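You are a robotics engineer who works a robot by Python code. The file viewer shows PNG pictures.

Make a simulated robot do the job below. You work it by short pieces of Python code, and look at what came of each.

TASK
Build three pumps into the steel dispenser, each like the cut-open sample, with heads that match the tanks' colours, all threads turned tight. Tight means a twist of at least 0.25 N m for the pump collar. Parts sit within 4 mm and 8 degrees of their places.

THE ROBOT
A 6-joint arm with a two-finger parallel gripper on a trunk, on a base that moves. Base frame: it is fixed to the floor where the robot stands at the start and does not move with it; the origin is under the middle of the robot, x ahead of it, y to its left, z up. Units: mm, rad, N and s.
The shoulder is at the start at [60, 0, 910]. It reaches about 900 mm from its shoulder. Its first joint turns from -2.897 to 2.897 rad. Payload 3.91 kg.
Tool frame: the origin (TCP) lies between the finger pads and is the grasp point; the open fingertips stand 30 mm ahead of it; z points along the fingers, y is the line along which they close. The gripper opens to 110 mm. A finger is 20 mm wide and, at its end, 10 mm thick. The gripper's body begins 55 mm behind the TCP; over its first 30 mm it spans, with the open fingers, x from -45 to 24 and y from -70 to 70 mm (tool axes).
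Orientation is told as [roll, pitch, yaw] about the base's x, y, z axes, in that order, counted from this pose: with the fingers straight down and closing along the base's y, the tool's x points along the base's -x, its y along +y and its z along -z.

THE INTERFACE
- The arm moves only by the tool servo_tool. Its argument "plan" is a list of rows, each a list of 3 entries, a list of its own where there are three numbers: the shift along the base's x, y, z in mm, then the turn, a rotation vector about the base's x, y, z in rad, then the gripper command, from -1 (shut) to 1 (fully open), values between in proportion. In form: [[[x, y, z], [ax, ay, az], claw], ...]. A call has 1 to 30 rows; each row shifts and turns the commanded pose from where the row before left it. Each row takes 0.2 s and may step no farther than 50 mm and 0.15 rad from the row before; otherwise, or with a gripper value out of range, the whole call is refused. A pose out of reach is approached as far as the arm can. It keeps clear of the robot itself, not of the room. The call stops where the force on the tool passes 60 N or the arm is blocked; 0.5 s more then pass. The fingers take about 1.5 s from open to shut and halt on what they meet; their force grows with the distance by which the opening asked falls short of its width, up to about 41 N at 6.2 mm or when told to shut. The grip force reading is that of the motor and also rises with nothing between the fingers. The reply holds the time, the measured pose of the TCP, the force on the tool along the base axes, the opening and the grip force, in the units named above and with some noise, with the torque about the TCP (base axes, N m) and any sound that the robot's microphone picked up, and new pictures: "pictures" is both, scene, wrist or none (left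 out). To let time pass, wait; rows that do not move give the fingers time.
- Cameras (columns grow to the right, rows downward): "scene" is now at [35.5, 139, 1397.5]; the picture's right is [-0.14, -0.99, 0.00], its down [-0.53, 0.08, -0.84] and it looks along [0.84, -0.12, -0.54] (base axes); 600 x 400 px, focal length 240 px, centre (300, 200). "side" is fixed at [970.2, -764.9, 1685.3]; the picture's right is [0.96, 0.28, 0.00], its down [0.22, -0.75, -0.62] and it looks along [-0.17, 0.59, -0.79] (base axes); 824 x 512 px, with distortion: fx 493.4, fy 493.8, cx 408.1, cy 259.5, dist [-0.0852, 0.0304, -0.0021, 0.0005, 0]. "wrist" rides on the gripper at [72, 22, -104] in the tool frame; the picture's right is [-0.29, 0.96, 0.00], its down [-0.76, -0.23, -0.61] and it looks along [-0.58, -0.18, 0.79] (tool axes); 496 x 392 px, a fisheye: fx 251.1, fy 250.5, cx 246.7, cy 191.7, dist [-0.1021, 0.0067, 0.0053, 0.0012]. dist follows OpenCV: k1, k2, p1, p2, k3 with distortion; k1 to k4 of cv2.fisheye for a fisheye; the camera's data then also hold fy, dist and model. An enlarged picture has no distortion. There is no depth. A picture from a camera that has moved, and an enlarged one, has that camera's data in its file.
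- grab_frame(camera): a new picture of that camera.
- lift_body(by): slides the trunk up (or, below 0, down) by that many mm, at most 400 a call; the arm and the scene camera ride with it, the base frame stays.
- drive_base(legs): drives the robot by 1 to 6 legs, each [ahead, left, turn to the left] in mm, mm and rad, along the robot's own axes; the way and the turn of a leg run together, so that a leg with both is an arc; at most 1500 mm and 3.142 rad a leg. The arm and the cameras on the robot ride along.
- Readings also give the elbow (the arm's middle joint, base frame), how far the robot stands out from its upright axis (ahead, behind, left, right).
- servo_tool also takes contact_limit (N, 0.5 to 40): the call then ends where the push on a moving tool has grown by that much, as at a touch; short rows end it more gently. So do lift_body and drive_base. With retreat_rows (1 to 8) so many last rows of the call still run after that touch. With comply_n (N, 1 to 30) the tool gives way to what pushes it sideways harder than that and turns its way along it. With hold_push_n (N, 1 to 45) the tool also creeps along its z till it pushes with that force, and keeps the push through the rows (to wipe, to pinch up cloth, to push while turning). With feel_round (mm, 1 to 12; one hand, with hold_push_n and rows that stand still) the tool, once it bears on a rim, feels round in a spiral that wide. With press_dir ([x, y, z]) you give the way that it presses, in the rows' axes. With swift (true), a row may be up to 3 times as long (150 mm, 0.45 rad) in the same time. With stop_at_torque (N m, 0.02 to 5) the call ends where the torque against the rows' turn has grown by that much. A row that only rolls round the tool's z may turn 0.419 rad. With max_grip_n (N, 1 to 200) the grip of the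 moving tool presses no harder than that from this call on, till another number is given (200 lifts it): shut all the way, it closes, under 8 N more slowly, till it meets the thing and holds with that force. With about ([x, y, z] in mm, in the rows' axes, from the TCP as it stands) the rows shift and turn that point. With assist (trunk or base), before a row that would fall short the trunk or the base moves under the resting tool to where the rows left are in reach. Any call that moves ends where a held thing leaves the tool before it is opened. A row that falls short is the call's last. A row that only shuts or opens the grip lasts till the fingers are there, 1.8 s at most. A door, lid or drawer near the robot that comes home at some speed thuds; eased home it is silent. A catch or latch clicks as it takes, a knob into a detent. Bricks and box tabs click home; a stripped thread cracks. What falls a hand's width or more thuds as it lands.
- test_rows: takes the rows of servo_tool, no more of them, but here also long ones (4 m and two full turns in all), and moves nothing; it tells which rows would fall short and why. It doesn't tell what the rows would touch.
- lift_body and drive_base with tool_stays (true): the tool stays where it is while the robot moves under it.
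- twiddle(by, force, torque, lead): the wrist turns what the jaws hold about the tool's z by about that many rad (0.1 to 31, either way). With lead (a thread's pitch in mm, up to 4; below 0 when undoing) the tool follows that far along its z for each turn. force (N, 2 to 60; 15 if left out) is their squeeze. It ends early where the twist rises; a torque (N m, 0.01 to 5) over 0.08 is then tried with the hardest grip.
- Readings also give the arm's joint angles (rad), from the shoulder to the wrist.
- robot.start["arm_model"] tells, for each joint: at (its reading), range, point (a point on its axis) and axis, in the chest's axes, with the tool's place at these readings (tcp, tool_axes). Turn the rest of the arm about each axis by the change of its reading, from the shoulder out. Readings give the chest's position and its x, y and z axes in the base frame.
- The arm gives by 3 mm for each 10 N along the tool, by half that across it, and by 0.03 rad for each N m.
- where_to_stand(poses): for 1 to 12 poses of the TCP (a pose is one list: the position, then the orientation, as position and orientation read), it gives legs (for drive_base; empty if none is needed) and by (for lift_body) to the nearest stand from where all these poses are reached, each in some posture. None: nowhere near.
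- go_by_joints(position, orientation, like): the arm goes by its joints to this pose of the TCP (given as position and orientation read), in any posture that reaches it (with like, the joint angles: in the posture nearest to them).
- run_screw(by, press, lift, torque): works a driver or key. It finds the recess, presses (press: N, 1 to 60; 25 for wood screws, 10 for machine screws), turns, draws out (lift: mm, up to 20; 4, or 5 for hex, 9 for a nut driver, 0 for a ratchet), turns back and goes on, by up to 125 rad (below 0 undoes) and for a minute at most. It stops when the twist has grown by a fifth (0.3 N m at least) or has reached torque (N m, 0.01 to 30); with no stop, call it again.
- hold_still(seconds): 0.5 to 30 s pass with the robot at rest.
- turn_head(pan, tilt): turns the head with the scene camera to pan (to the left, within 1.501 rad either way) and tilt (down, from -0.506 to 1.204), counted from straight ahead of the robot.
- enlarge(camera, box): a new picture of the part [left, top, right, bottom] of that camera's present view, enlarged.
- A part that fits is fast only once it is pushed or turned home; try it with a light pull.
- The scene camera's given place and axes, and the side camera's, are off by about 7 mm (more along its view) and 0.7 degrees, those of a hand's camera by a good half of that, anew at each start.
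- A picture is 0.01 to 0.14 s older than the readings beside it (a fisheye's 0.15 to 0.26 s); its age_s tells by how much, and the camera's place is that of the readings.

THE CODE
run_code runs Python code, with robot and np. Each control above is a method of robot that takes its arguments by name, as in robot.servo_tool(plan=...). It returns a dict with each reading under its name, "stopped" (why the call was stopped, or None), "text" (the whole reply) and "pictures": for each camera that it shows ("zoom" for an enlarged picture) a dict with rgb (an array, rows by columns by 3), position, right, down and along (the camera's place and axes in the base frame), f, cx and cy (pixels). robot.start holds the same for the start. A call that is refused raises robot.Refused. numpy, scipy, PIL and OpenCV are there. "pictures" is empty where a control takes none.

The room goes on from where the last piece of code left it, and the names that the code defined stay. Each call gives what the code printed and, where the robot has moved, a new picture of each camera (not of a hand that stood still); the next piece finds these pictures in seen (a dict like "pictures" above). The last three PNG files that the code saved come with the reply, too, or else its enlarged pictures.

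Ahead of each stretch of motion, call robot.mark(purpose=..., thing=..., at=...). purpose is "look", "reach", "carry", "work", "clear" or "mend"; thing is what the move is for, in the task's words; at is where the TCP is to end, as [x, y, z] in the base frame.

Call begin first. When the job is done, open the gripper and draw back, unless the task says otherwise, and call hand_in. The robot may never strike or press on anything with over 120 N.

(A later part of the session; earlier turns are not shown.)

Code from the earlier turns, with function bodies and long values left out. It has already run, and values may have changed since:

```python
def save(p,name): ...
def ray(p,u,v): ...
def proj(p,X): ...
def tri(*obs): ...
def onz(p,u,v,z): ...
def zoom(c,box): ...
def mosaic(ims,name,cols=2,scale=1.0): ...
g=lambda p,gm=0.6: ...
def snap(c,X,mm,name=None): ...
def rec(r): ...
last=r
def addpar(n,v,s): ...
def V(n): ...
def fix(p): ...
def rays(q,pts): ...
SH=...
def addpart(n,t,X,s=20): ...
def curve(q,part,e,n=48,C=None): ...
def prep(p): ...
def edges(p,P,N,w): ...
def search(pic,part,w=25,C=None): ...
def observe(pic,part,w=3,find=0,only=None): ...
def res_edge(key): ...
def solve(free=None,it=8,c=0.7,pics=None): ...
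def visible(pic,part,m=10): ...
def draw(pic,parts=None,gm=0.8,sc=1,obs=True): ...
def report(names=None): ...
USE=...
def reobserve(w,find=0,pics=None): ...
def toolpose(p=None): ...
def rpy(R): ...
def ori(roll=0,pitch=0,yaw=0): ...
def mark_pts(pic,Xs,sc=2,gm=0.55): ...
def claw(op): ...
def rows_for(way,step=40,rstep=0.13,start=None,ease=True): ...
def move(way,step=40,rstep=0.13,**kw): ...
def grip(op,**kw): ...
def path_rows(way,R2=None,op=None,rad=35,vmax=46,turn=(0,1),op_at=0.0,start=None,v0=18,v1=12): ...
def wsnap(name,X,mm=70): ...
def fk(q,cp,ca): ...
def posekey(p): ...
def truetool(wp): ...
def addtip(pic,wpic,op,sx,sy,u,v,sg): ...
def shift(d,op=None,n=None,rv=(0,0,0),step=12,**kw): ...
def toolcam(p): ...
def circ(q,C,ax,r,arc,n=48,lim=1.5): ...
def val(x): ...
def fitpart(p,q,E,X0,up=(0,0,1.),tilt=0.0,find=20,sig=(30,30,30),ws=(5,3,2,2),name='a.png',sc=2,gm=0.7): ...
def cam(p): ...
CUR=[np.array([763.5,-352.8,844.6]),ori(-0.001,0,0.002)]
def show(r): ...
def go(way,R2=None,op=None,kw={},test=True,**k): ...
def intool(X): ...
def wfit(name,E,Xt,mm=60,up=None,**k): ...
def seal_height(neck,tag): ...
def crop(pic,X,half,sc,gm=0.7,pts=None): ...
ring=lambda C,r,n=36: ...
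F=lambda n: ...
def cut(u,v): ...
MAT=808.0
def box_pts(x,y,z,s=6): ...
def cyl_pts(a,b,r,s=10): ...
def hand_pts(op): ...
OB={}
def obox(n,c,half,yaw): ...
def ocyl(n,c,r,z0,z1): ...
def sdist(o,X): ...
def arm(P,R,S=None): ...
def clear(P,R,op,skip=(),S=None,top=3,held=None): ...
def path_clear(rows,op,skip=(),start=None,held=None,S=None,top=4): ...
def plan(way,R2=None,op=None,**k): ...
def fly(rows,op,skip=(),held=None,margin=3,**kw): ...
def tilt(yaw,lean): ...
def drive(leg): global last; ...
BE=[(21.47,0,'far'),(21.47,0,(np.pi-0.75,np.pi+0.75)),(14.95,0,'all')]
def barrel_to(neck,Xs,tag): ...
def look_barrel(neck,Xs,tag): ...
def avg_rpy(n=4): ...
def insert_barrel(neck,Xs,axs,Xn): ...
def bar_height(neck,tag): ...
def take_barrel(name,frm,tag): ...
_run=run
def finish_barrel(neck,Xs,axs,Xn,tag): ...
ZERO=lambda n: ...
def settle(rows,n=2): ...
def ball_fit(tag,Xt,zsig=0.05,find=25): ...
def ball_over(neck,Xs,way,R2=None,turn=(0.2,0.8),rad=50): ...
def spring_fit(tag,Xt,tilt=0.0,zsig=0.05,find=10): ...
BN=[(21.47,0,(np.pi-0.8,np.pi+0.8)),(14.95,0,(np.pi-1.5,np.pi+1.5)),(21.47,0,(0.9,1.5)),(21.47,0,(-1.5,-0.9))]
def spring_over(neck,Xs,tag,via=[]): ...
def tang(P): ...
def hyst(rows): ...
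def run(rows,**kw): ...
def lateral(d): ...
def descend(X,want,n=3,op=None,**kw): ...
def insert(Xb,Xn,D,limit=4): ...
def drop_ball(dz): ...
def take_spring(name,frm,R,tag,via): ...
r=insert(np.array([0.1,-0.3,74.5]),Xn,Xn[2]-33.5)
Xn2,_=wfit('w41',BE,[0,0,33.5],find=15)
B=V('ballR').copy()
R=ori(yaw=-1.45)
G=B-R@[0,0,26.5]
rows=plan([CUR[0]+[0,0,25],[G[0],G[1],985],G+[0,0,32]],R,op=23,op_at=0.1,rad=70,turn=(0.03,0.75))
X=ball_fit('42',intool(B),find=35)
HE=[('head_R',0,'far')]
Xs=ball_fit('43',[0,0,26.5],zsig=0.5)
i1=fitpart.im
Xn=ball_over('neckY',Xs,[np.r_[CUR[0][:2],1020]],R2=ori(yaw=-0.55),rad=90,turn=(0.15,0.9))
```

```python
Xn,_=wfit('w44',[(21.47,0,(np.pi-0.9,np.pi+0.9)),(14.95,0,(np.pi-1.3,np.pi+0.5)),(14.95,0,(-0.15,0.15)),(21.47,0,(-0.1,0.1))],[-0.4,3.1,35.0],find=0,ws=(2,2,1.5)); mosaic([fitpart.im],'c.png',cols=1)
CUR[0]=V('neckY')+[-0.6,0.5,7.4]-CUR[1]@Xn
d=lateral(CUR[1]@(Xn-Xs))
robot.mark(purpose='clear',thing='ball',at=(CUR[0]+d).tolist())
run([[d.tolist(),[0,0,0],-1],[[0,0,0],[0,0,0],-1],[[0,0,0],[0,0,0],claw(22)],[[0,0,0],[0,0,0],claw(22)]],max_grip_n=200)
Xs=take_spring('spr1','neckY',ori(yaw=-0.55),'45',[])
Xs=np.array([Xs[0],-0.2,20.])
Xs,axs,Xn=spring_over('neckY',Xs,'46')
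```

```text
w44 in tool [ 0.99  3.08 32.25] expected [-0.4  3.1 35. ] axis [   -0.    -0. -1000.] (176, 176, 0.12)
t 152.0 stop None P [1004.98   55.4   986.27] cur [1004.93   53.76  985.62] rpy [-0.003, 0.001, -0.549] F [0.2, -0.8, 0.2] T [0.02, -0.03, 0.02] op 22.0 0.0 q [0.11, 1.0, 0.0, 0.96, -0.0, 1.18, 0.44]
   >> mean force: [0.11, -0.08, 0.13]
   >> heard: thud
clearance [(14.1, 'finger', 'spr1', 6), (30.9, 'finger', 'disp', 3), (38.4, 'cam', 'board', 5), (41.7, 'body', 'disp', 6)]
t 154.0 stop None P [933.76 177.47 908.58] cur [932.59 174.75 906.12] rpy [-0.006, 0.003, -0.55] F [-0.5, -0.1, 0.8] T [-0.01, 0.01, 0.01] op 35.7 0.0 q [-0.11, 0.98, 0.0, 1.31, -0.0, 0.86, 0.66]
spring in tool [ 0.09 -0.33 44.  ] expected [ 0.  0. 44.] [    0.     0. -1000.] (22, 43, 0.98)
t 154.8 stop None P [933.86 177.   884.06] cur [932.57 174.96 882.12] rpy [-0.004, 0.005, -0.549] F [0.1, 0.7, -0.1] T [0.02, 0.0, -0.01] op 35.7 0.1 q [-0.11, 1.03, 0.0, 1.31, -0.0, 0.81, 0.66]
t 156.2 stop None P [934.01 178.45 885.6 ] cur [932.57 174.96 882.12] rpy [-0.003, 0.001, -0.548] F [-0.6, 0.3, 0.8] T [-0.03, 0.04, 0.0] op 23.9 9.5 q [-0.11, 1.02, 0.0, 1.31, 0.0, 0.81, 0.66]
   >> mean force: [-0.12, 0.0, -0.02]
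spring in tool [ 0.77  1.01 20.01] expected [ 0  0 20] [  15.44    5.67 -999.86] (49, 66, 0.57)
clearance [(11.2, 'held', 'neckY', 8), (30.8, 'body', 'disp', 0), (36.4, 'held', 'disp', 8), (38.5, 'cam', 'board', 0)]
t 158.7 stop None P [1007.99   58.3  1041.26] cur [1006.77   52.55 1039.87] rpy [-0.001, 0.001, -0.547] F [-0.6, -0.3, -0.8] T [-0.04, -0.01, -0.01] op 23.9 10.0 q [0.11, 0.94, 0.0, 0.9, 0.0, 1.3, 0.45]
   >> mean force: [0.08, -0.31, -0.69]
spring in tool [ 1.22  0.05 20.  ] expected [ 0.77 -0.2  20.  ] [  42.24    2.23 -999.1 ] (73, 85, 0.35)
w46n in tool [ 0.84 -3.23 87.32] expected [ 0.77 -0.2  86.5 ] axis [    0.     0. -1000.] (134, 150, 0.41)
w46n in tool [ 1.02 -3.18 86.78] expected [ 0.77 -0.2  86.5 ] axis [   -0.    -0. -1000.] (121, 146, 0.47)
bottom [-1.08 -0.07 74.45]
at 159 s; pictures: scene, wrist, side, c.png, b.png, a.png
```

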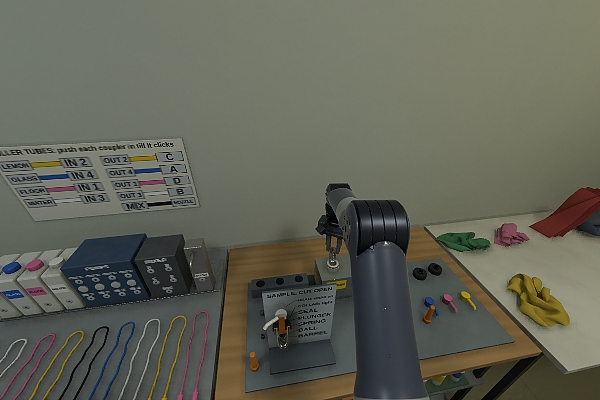

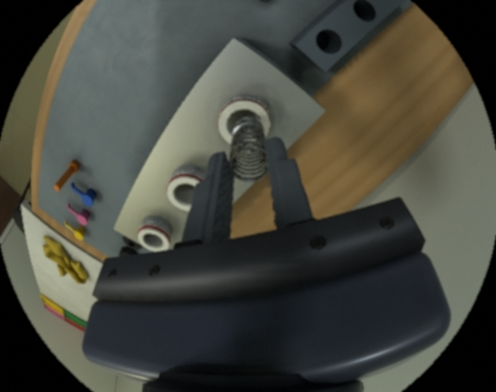

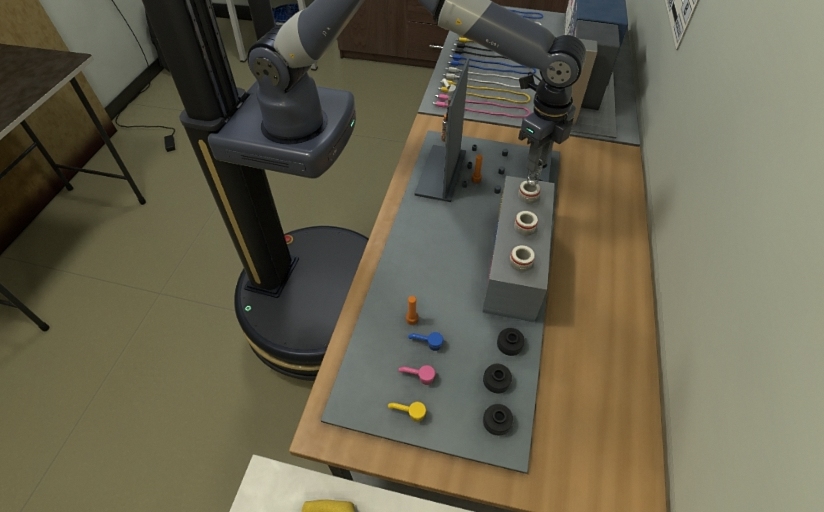

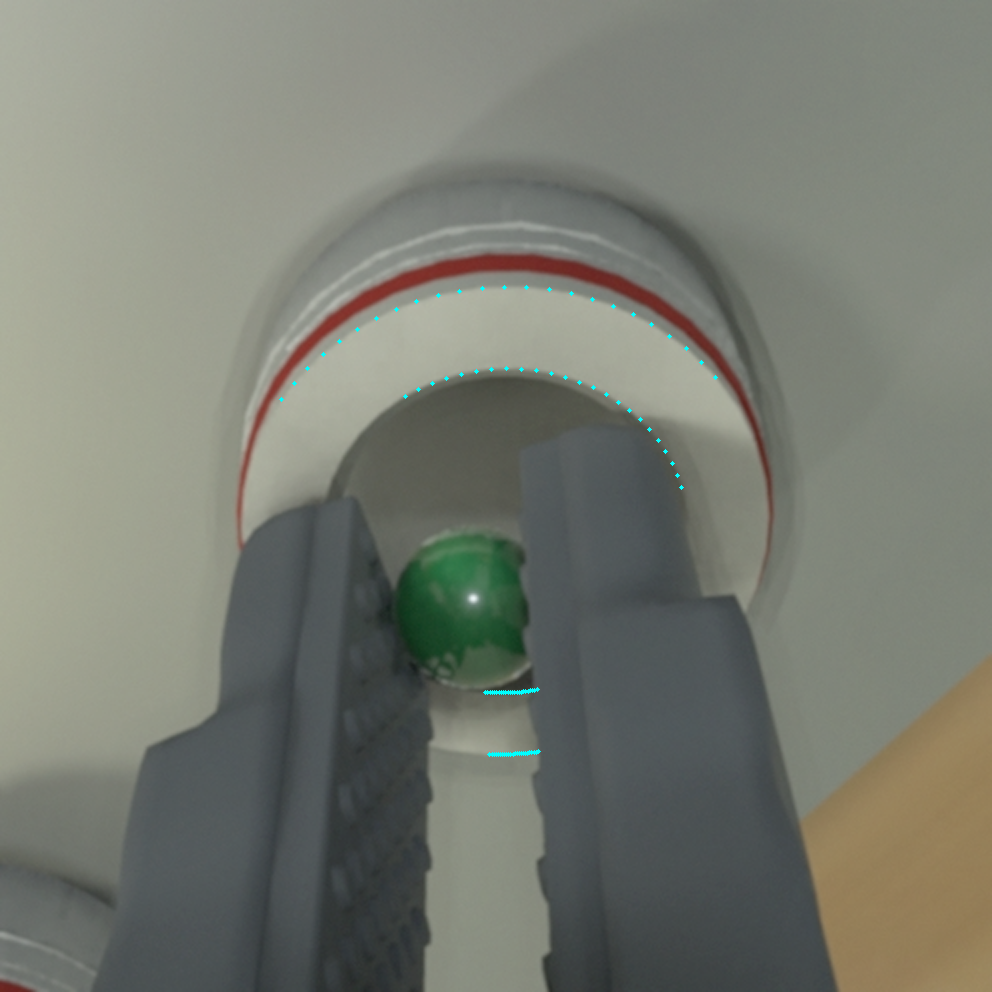

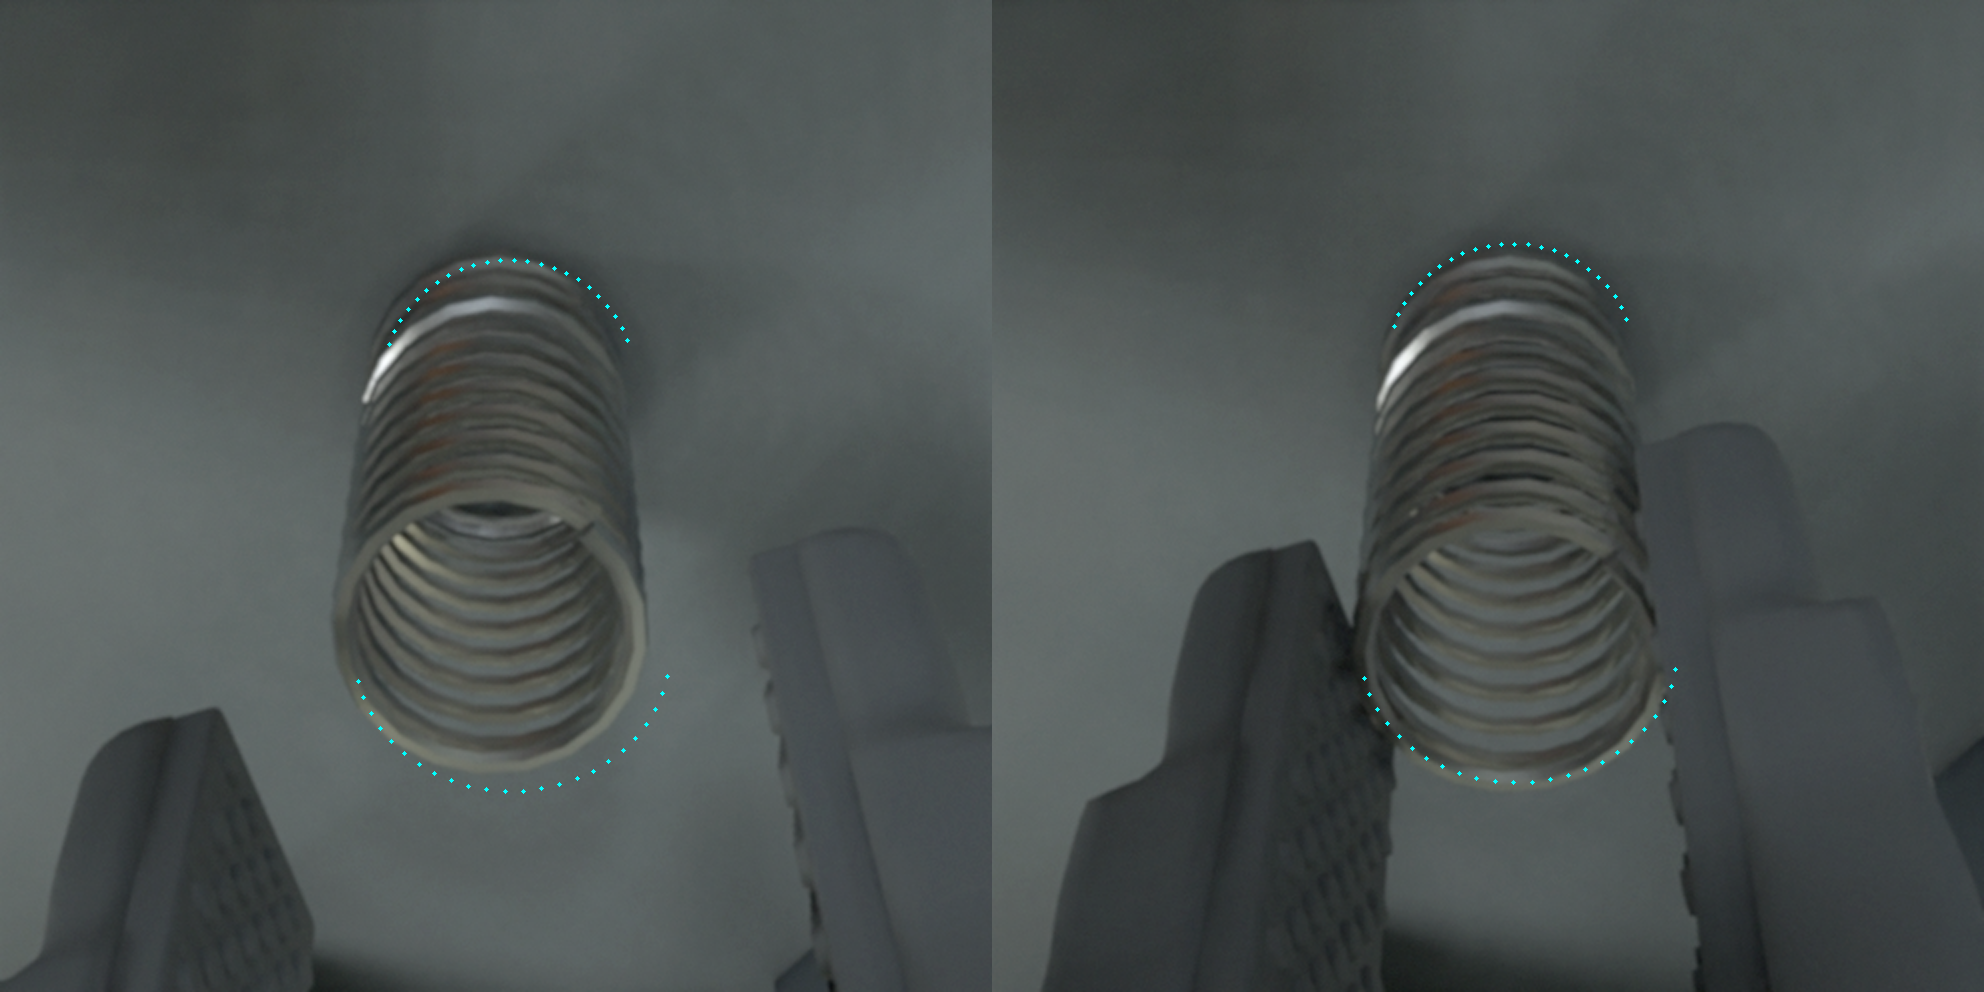

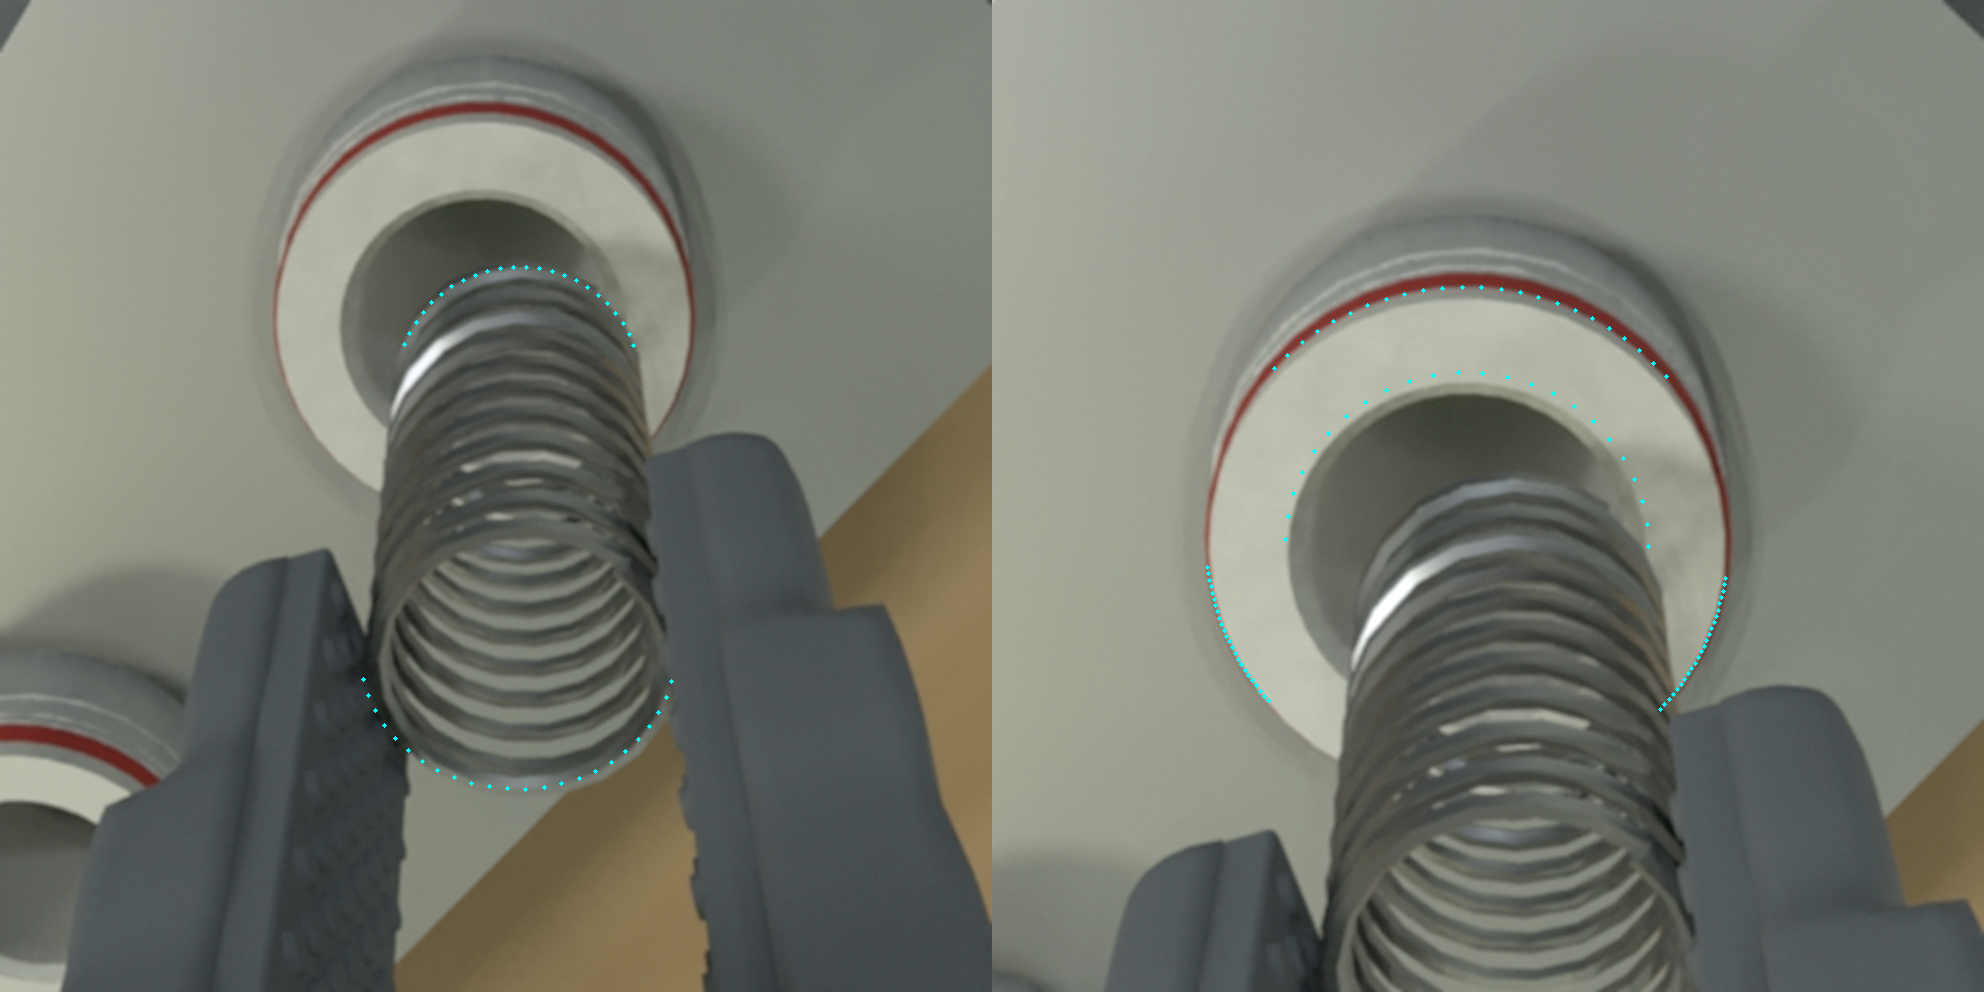

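```python
Xn,_=wfit('w46n',BN,[0.0,-3.2,87.5],find=0,ws=(1.5,1.5,1.5)); i1=fitpart.im
Xs,axs=spring_fit('46',[0,0,22.3],tilt=0.04,find=0); Xb=Xs-54.5*axs; print(Xb)
assert fitpart.q[2]<0.5
def lateral(d):
    t,f=tang(CUR[0]); x=d@t; rest=d*[1,1,0]-x*t
    x=0 if abs(x)<0.9 else np.sign(x)*max(0.35,abs(x)-0.9*f)
    return rest+x*t
def run(rows,**kw): return _run(rows,**kw)
CUR[0]=V('neckY')+[-0.6,0.5,7.4]-CUR[1]@Xn
r=insert(Xb+(Xs-Xb)*0.25,Xn,Xn[2]-33.5)
assert not r['stopped']
robot.mark(purpose='clear',thing='spring',at=CUR[0].tolist())
run([[[0,0,0],[0,0,0],claw(32)]]*2,max_grip_n=200)
Xn2,_=wfit('w47',BE,[0,0,33.5],find=15); mosaic([i1,fitpart.im],'a.png')
```

```text
w46n in tool [-0.5  -3.68 89.23] expected [ 0.  -3.2 87.5] axis [    0.    -0. -1000.] (185, 186, 0.12)
spring in tool [-0.35  0.34 22.3 ] expected [ 0.   0.  22.3] [  26.58   13.   -999.56] (66, 82, 0.42)
[-1.8  -0.37 76.78]
offset [-2.62 -2.48] commanded [-2.53 -1.66]
t 161.5 stop None P [1004.82   55.29  986.04] cur [1004.37   55.01  986.87] rpy [-0.002, 0.002, -0.548] F [0.1, 0.1, -0.3] T [0.02, 0.02, 0.02] op 23.9 9.5 q [0.11, 1.0, 0.0, 0.96, 0.0, 1.18, 0.44]
t 162.2 stop None P [1005.35   57.56  985.47] cur [1004.37   55.01  986.87] rpy [-0.003, 0.001, -0.55] F [0.3, -0.1, -0.3] T [-0.01, -0.02, 0.03] op 32.0 0.0 q [0.11, 1.01, 0.0, 0.96, -0.0, 1.18, 0.44]
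   >> mean force: [0.07, 0.16, -0.06]
w47 in tool [-1.15 -1.98 33.76] expected [ 0.   0.  33.5] axis [   -0.    -0. -1000.] (118, 121, 0.13)
at 162 s; pictures: scene, wrist, side, a.png
```

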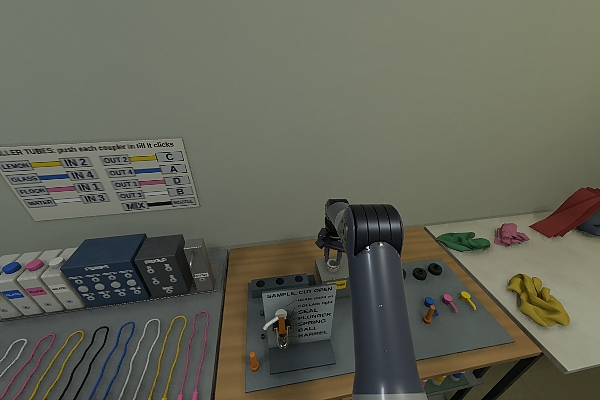

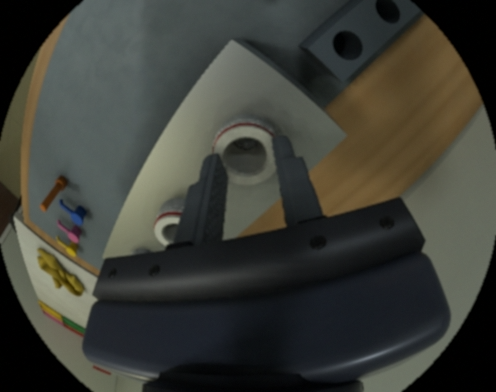

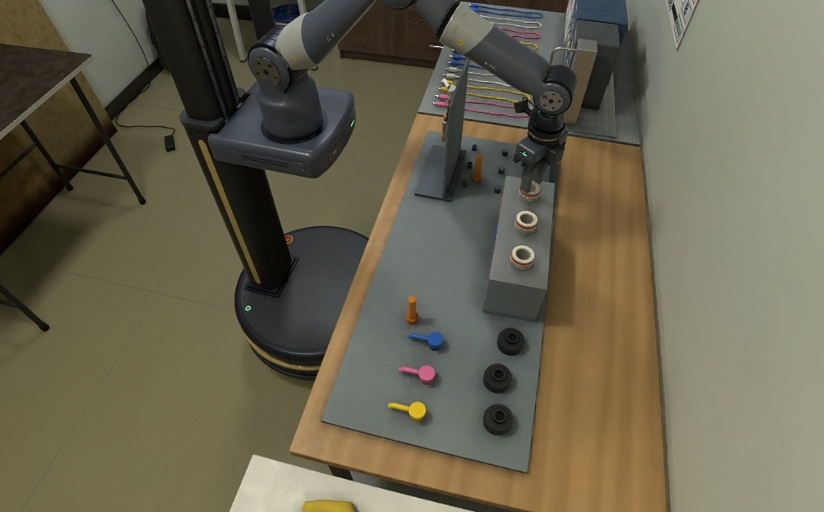

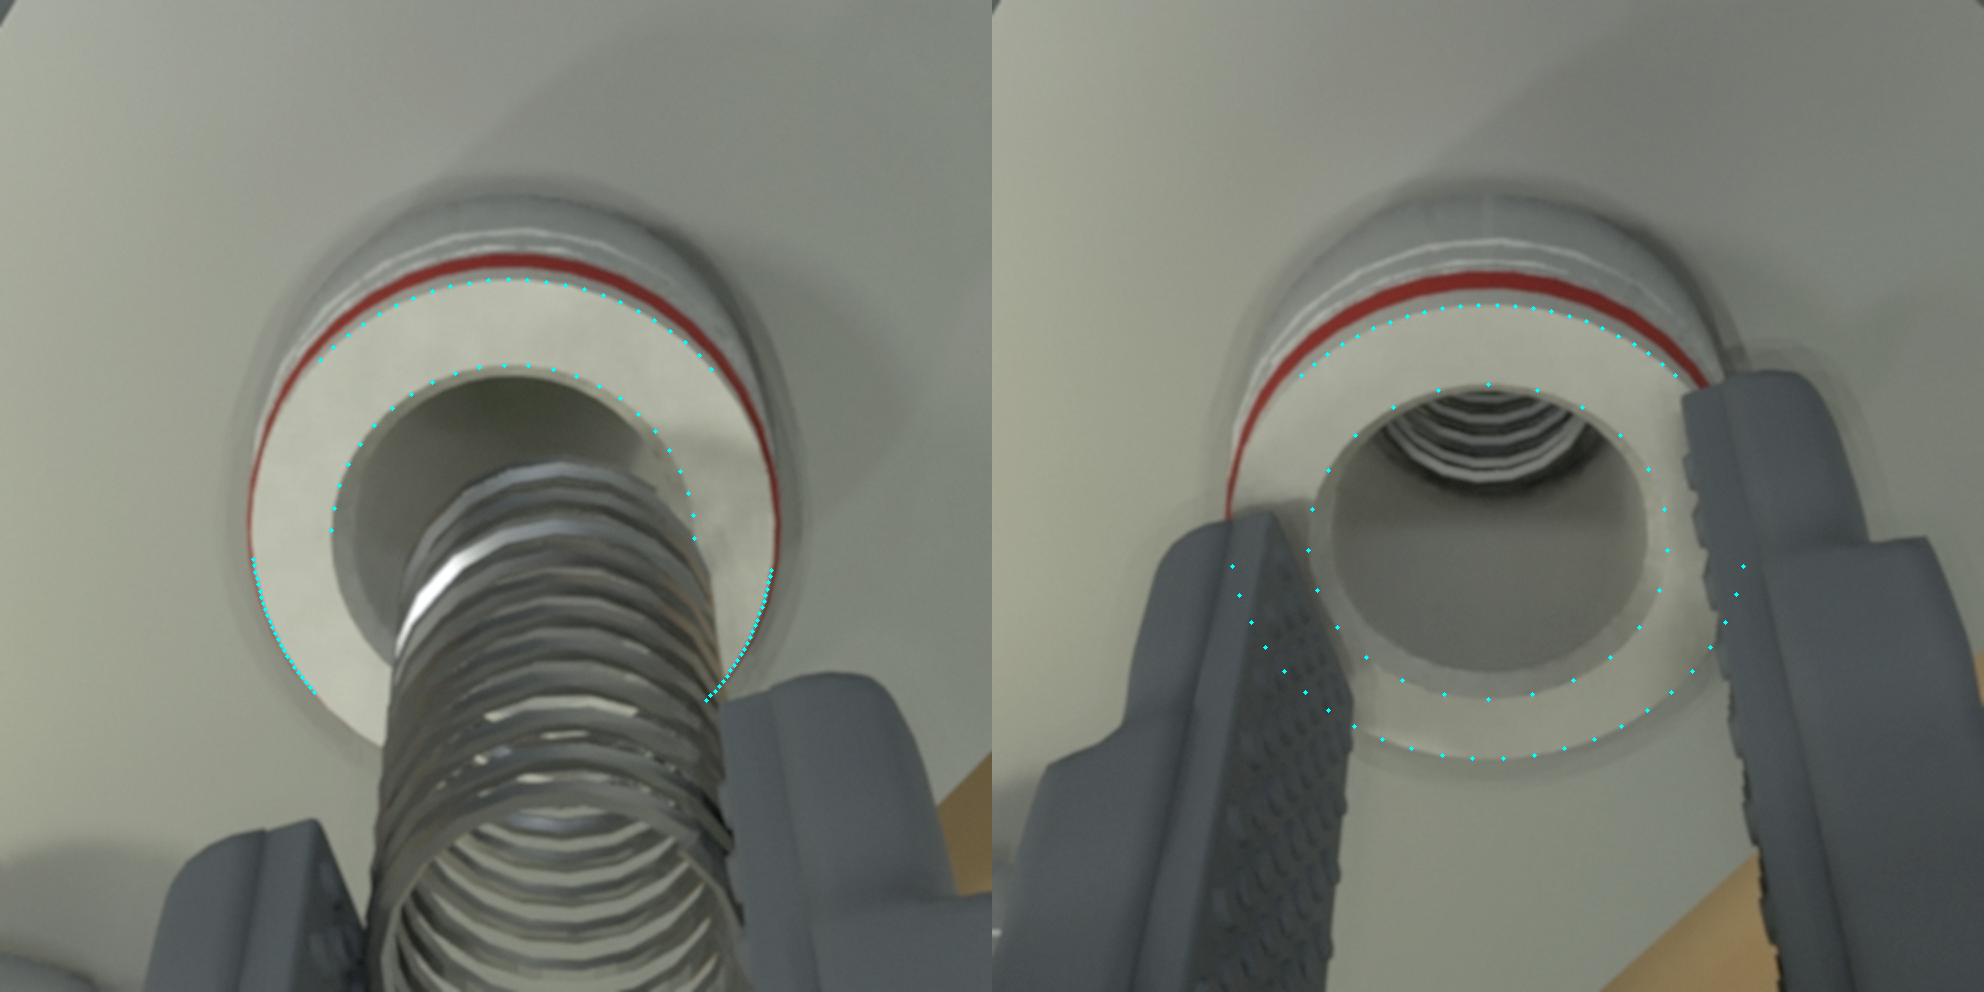

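```python
CUR[0]=V('neckY')+[-0.6,0.3,7.4]-CUR[1]@(Xn2+[0.3,0.7,0])
for n,v,s in [('pl_r',7.4,.5),('pl_c',-0.5,.3),('pl_P',12.7,.3),('pl_t',-64,1.5),('pl_b',-79.3,1),('pl_Pb',12.5,.4)]: addpar(n,v,s)
SH['pl']=[('pl_r','pl_c','far'),('pl_Pb','pl_b','near')]
V('plM')[:]+=[0.8,0,0.5]; V('plL')[:]+=[0.5,0.3,0.5]; V('plR')[:]+=[0.5,0.5,0.5]
snap('scene',V('plL')-[0,0,40],100,'c47_plL'); snap('side',V('plM')-[0,0,40],100,'s47_plM'); snap('scene',V('plR')-[0,0,40],100,'c47_plR')
PU={'s0_spring':'plM','s47_plM':'plM','w27_spr1':'plM','w4_spr':'plM','c0_left':'plL','c47_plL':'plL','s0_r1':'plR','c1_right':'plR','c0_right':'plR','w42_pl':'plR','c47_plR':'plR'}
for pic,n in PU.items(): observe(pic,n,3,6)
observe('w27_spr1','ballM',2,8); observe('c47_plR','headB',2,6)
solve(it=5)
for pic,n in PU.items(): observe(pic,n,2)
solve(it=3); report(['plL','plM','plR','pl_r','pl_c','pl_b','pl_Pb','cam_wrist','neckY','neckB','neckP','col1','col2','col3','headB','headP','headY'])
mosaic([draw(p,[n]) for p,n in PU.items() if p in('s47_plM','w27_spr1','c47_plL','w42_pl')],'a.png')
for n in ['plL','plM','plR']: ocyl(n,V(n),8,MAT,888.5); ocyl(n+'b',V(n),13,MAT,825)
for yaw,lean in [(-0.7,0.3),(-0.8,0.3),(-0.9,0.3),(-0.8,0.35),(-0.7,0.4),(-0.8,0.4)]:
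    R=tilt(yaw,lean); print(yaw,lean,clear(V('plM')-[0,0,9]-R@[0,0,21],R,28,skip=['plM','plMb'],top=3))
```

```text
plL [754.15 345.65 887.96] +- [0.89 0.56 0.91]
plM [871.65 202.71 887.91] +- [0.44 0.45 0.68]
plR [ 827.57 -252.4   887.85] +- [0.34 0.31 0.61]
pl_r [7.78] +- [0.05]
pl_c [-0.62] +- [0.29]
pl_b [-78.02] +- [0.32]
pl_Pb [12.54] +- [0.05]
cam_wrist [-1.17 -1.56 -2.05 -2.84 -2.42  3.14] +- [0.18 0.26 0.46 1.04 1.04 0.92]
neckY [1005.9    53.1   946.09] +- [0.37 0.34 0.55]
neckB [1010.92  -41.58  946.07] +- [0.34 0.3  0.53]
neckP [1015.94 -136.38  946.13] +- [0.33 0.3  0.52]
col1 [1032.64 -251.73  829.27] +- [0.36 0.32 0.56]
col2 [1021.17 -337.43  829.27] +- [0.38 0.35 0.56]
col3 [1036.74 -417.    829.21] +- [0.43 0.4  0.59]
headB [ 887.61 -295.69  834.16] +- [0.34 0.32 0.55]
headP [ 890.   -370.69  834.28] +- [0.37 0.35 0.55]
headY [ 892.55 -445.49  834.22] +- [0.41 0.39 0.57]
-0.7 0.3 [(15.8, 'cam', 'board'), (24.5, 'body', 'board'), (25.2, 'cam', 'sample')]
-0.8 0.3 [(20.2, 'cam', 'board'), (20.6, 'body', 'board'), (28.8, 'cam', 'sample')]
-0.9 0.3 [(17.1, 'body', 'board'), (25.1, 'cam', 'board'), (33.0, 'finger', 'board')]
-0.8 0.35 [(23.3, 'body', 'board'), (25.0, 'cam', 'board'), (34.4, 'cam', 'sample')]
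-0.7 0.4 [(26.3, 'cam', 'board'), (30.5, 'body', 'board'), (35.4, 'finger', 'board')]
-0.8 0.4 [(26.1, 'body', 'board'), (29.8, 'cam', 'board'), (34.6, 'finger', 'board')]
at 162 s; pictures: a.png
```

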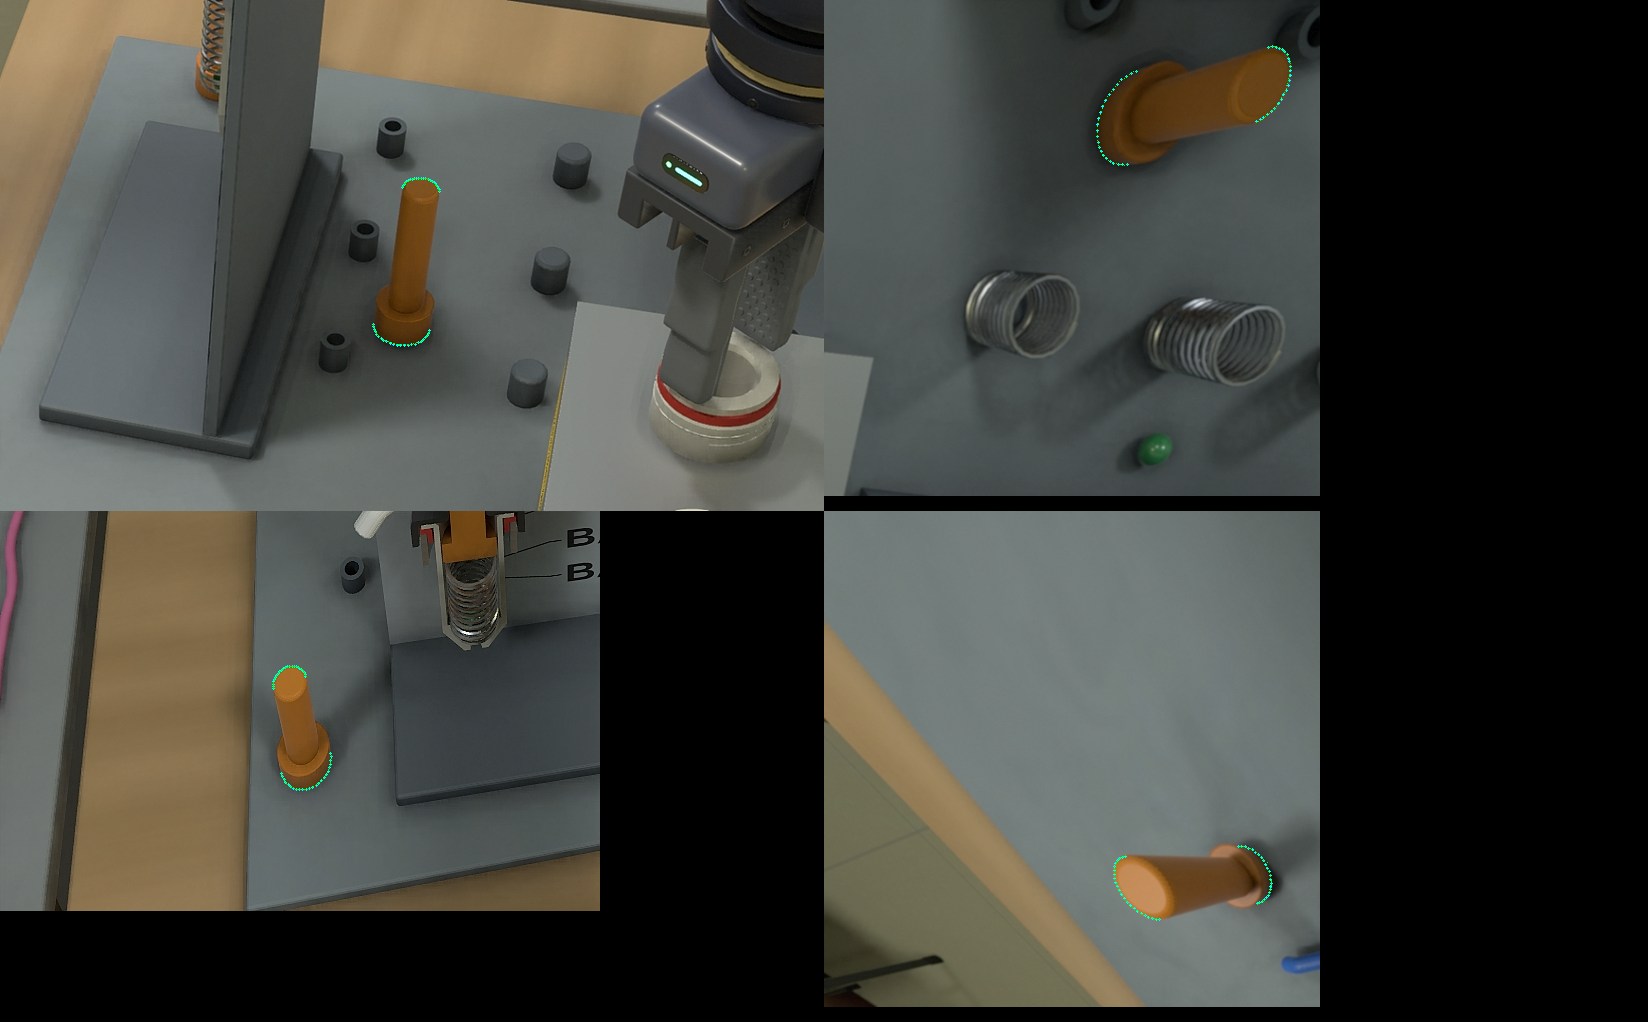

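```python
for n in ['spr1','spr2','spr3']: ocyl('peg'+n[-1],V(n),8,MAT,827)
PE=[('pl_r','pl_c',(-1.4,1.4)),('pl_Pb','pl_b',(np.pi-1.4,np.pi+1.4))]
def pl_fit(tag,Xt,tilt=0.0,zsig=0.1,find=20):
    up=CUR[1].T@[0,0,1.]; P,R=toolpose(); p=wsnap('w'+tag,P+R@(np.array(Xt)-32*up),65)
    X,ax=fitpart(p,toolcam(p),PE,Xt,up=up,tilt=tilt,find=find,sig=(30,30,zsig),ws=(5,3,2,2)); print('plunger in tool',X,'expected',np.array(Xt),'axis (base, mrad)',CUR[1]@ax*1000,fitpart.q); return X,ax
B=V('plM').copy(); R=tilt(-0.8,0.33); G=B-[0,0,9]-R@[0,0,21]
robot.mark(purpose='reach',thing='plunger',at=G.tolist())
rows=plan([CUR[0]+[0,0,25],[G[0]+10,G[1],990],G+[0,0,30]],R,op=30,rad=50,turn=(0.05,0.6))
fly(settle(rows,1),32,skip=['neckY'])
X,_=pl_fit('48',intool(B)); i1=fitpart.im; Xf,_=pl_fit('48',X,zsig=30,find=0); mosaic([i1,fitpart.im],'a.png')
```

```text
clearance [(11.7, 'finger', 'plM', 7), (22.3, 'body', 'board', 7), (23.1, 'cam', 'board', 7), (38.1, 'finger', 'disp', 0)]
t 164.2 stop None P [874.48 199.59 927.17] cur [876.39 197.82 928.77] rpy [-0.0, 0.325, -0.801] F [-0.2, -0.3, -0.6] T [0.04, 0.02, -0.02] op 29.8 0.1 q [-0.06, 0.93, 0.0, 1.38, 0.28, 1.06, 0.7]
plunger in tool [-8.35 -0.23 40.84] expected [-6.8   0.   40.87] axis (base, mrad) [  -0.   -0. 1000.] (55, 75, 0.19)
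plunger in tool [-6.84  0.14 38.54] expected [-8.35 -0.23 40.84] axis (base, mrad) [   0.    0. 1000.] (77, 88, 0.32)
at 164 s; pictures: scene, wrist, side, a.png
```

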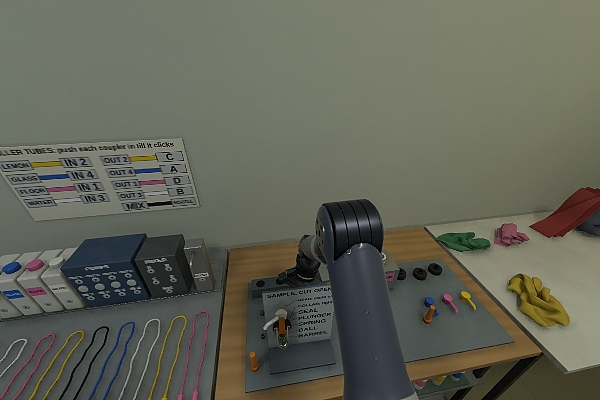

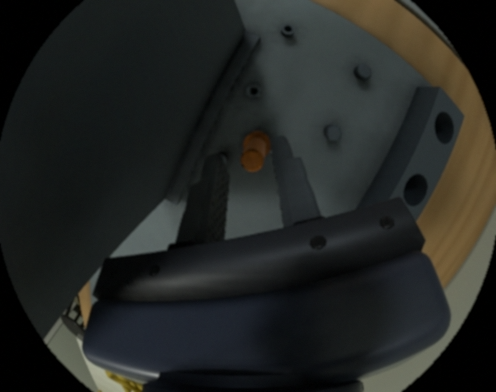

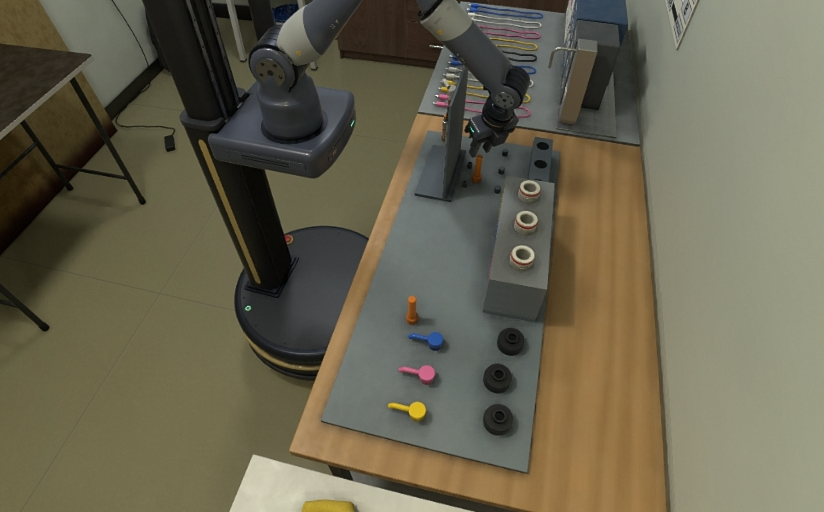

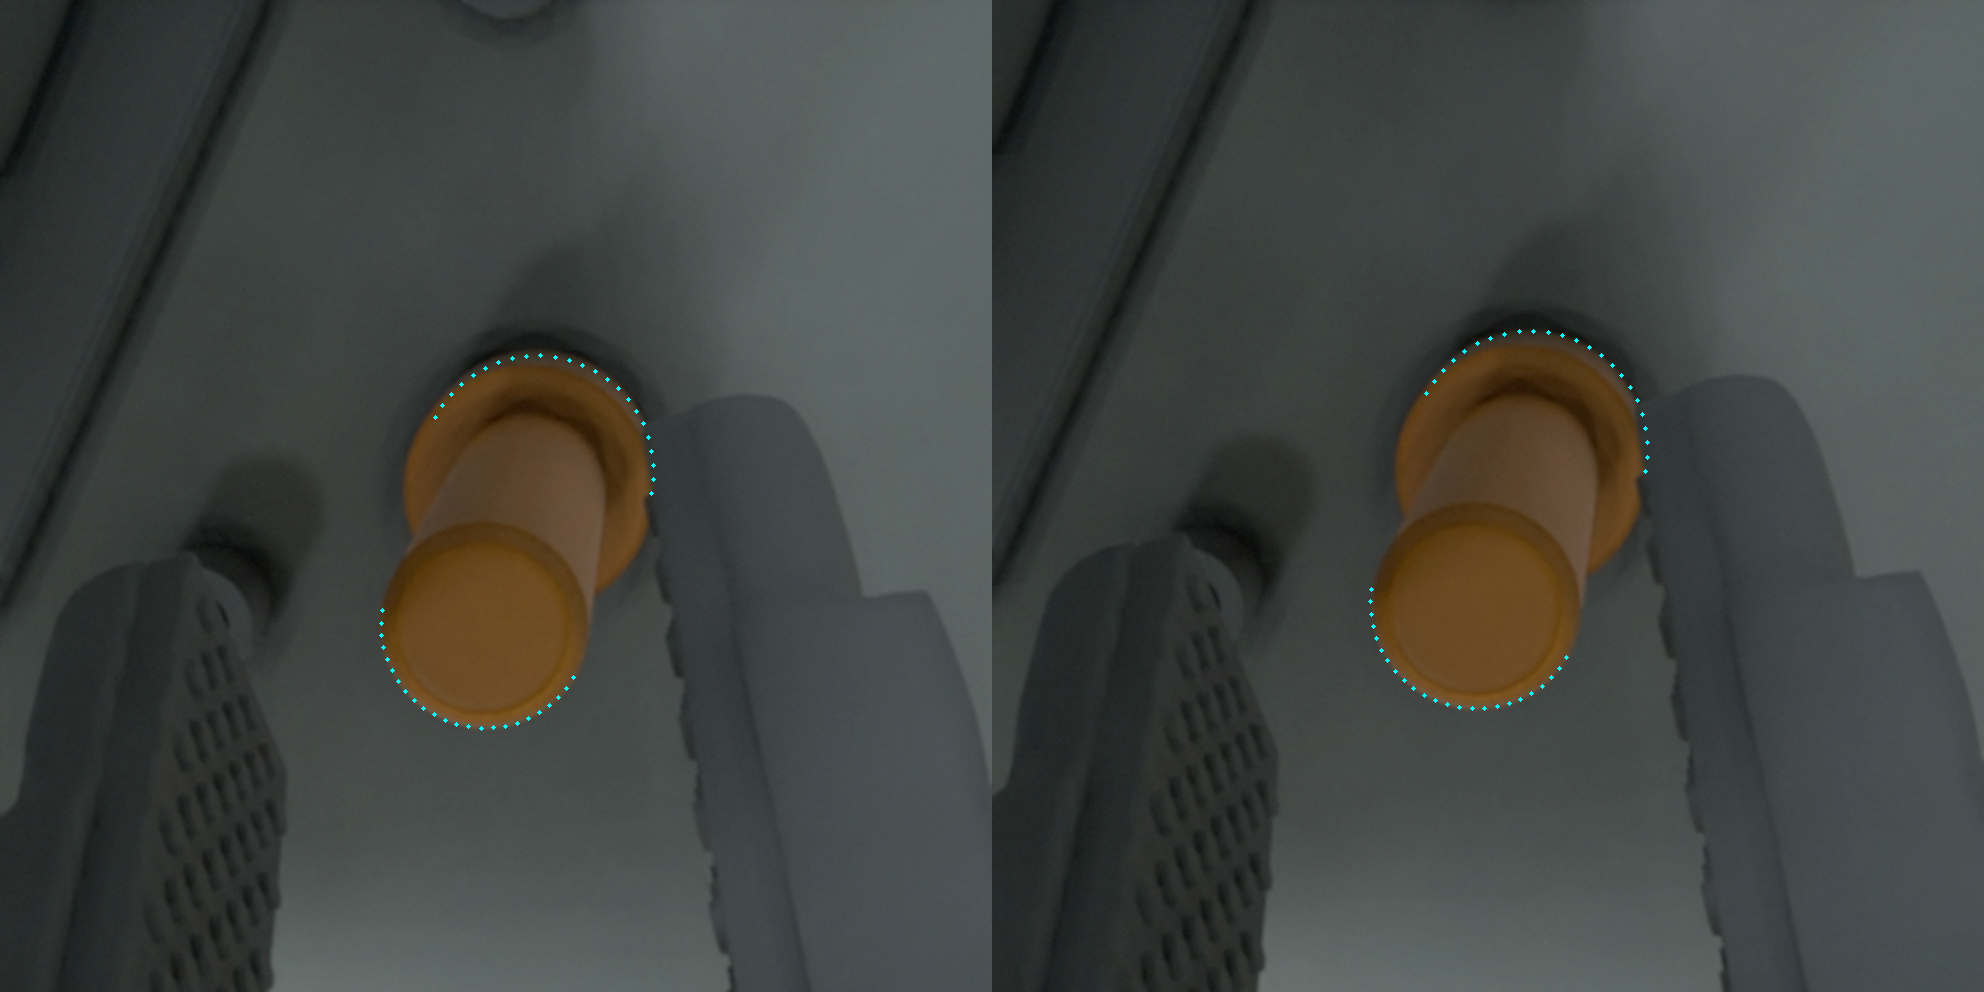

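```python
X=(X+Xf)/2; CUR[0]=B-CUR[1]@X
def grab_pl(name,X,tag):
    want=np.array([0,0,21.])+9*(CUR[1].T@[0,0,1.])
    descend(X,want); grip(0,max_grip_n=14)
    Xs,axs=pl_fit(tag,want,tilt=0.02,zsig=0.5,find=12); OB.pop(name); OB.pop(name+'b'); assert 13<last['opening']<17
    CUR[0]=V(name)-CUR[1]@Xs; return Xs,axs
BF=[(21.47,0,'all'),(14.95,0,(np.pi-1.0,np.pi+1.0))]
def pl_over(neck,Xs,tag,way,R2=None,rad=50,**k):
    R2=CUR[1] if R2 is None else R2
    N=V(neck)+[0,0,7.4]; H=N+[0,0,79.4+12]-R2@Xs; up=CUR[1].T@[0,0,1.]
    robot.mark(purpose='carry',thing='plunger',at=(H-[0,0,45]).tolist())
    hb=np.vstack([cyl_pts(Xs,Xs-63*up,8),cyl_pts(Xs-63*up,Xs-79.4*up,12.7)])
    fly(settle(plan(way(H)+[H+[0,0,10],H],R2,rad=rad,v0=12,**k),2),16,held=hb)
    X,ax=pl_fit(tag,Xs,tilt=0.03,zsig=0.1,find=0); i1=fitpart.im
    Xn,_=wfit('w'+tag+'n',BF,intool(N),find=20,sig=(30,30,0.5)); mosaic([i1,fitpart.im],'a.png')
    print('bottom',X-79.4*ax,'offset (base)',CUR[1]@(Xn-(X-79.4*ax))); return X,ax,Xn
Xs,axs=grab_pl('plM',X,'49'); mosaic([fitpart.im],'b.png',cols=1)
Xs,axs,Xn=pl_over('neckY',Xs,'50',lambda H:[np.r_[CUR[0][:2]+[12,0],H[2]+10]],rad=70)
```

```text
t 165.8 stop None P [876.67 198.2  898.52] cur [876.28 198.43 898.77] rpy [-0.003, 0.325, -0.801] F [0.2, 1.0, -0.6] T [0.01, -0.03, 0.04] op 29.8 0.0 q [-0.06, 1.0, 0.0, 1.36, 0.29, 1.02, 0.68]
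t 167.4 stop None P [876.78 197.17 899.04] cur [876.28 198.43 898.77] rpy [-0.002, 0.329, -0.801] F [-1.0, -0.1, 0.4] T [0.01, -0.01, 0.02] op 15.1 11.0 q [-0.06, 1.0, 0.0, 1.36, 0.29, 1.02, 0.68]
   >> mean force: [-0.21, -0.09, 0.15]
plunger in tool [ 2.97 -0.3  12.18] expected [ 2.92 -0.   12.49] axis (base, mrad) [ -4.39  -7.7  999.96] (65, 76, 0.21)
clearance [(11.8, 'held', 'neckY', 9), (21.3, 'held', 't1', 0), (23.1, 'body', 'board', 0), (23.9, 'cam', 'board', 0)]
t 170.5 stop None P [1011.63   48.5  1055.29] cur [1010.82   48.47 1055.44] rpy [-0.002, 0.331, -0.801] F [-0.2, 0.4, -0.5] T [-0.02, -0.01, -0.01] op 15.1 11.3 q [0.19, 1.13, 0.0, 0.53, 0.19, 1.75, 0.63]
   >> mean force: [0.32, -0.02, -0.15]
plunger in tool [ 2.85 -0.23 12.17] expected [ 2.97 -0.3  12.18] axis (base, mrad) [ -0.97  -9.18 999.96] (67, 80, 0.2)
w50n in tool [-24.41   1.46  99.02] expected [-26.65  -0.3   98.64] axis [ 324.04   -0.   -946.04] (80, 80, 0.17)
bottom [-22.44   0.34  87.43] offset (base) [ -0.51   2.14 -11.6 ]
at 171 s; pictures: scene, wrist, side, b.png, a.png
```

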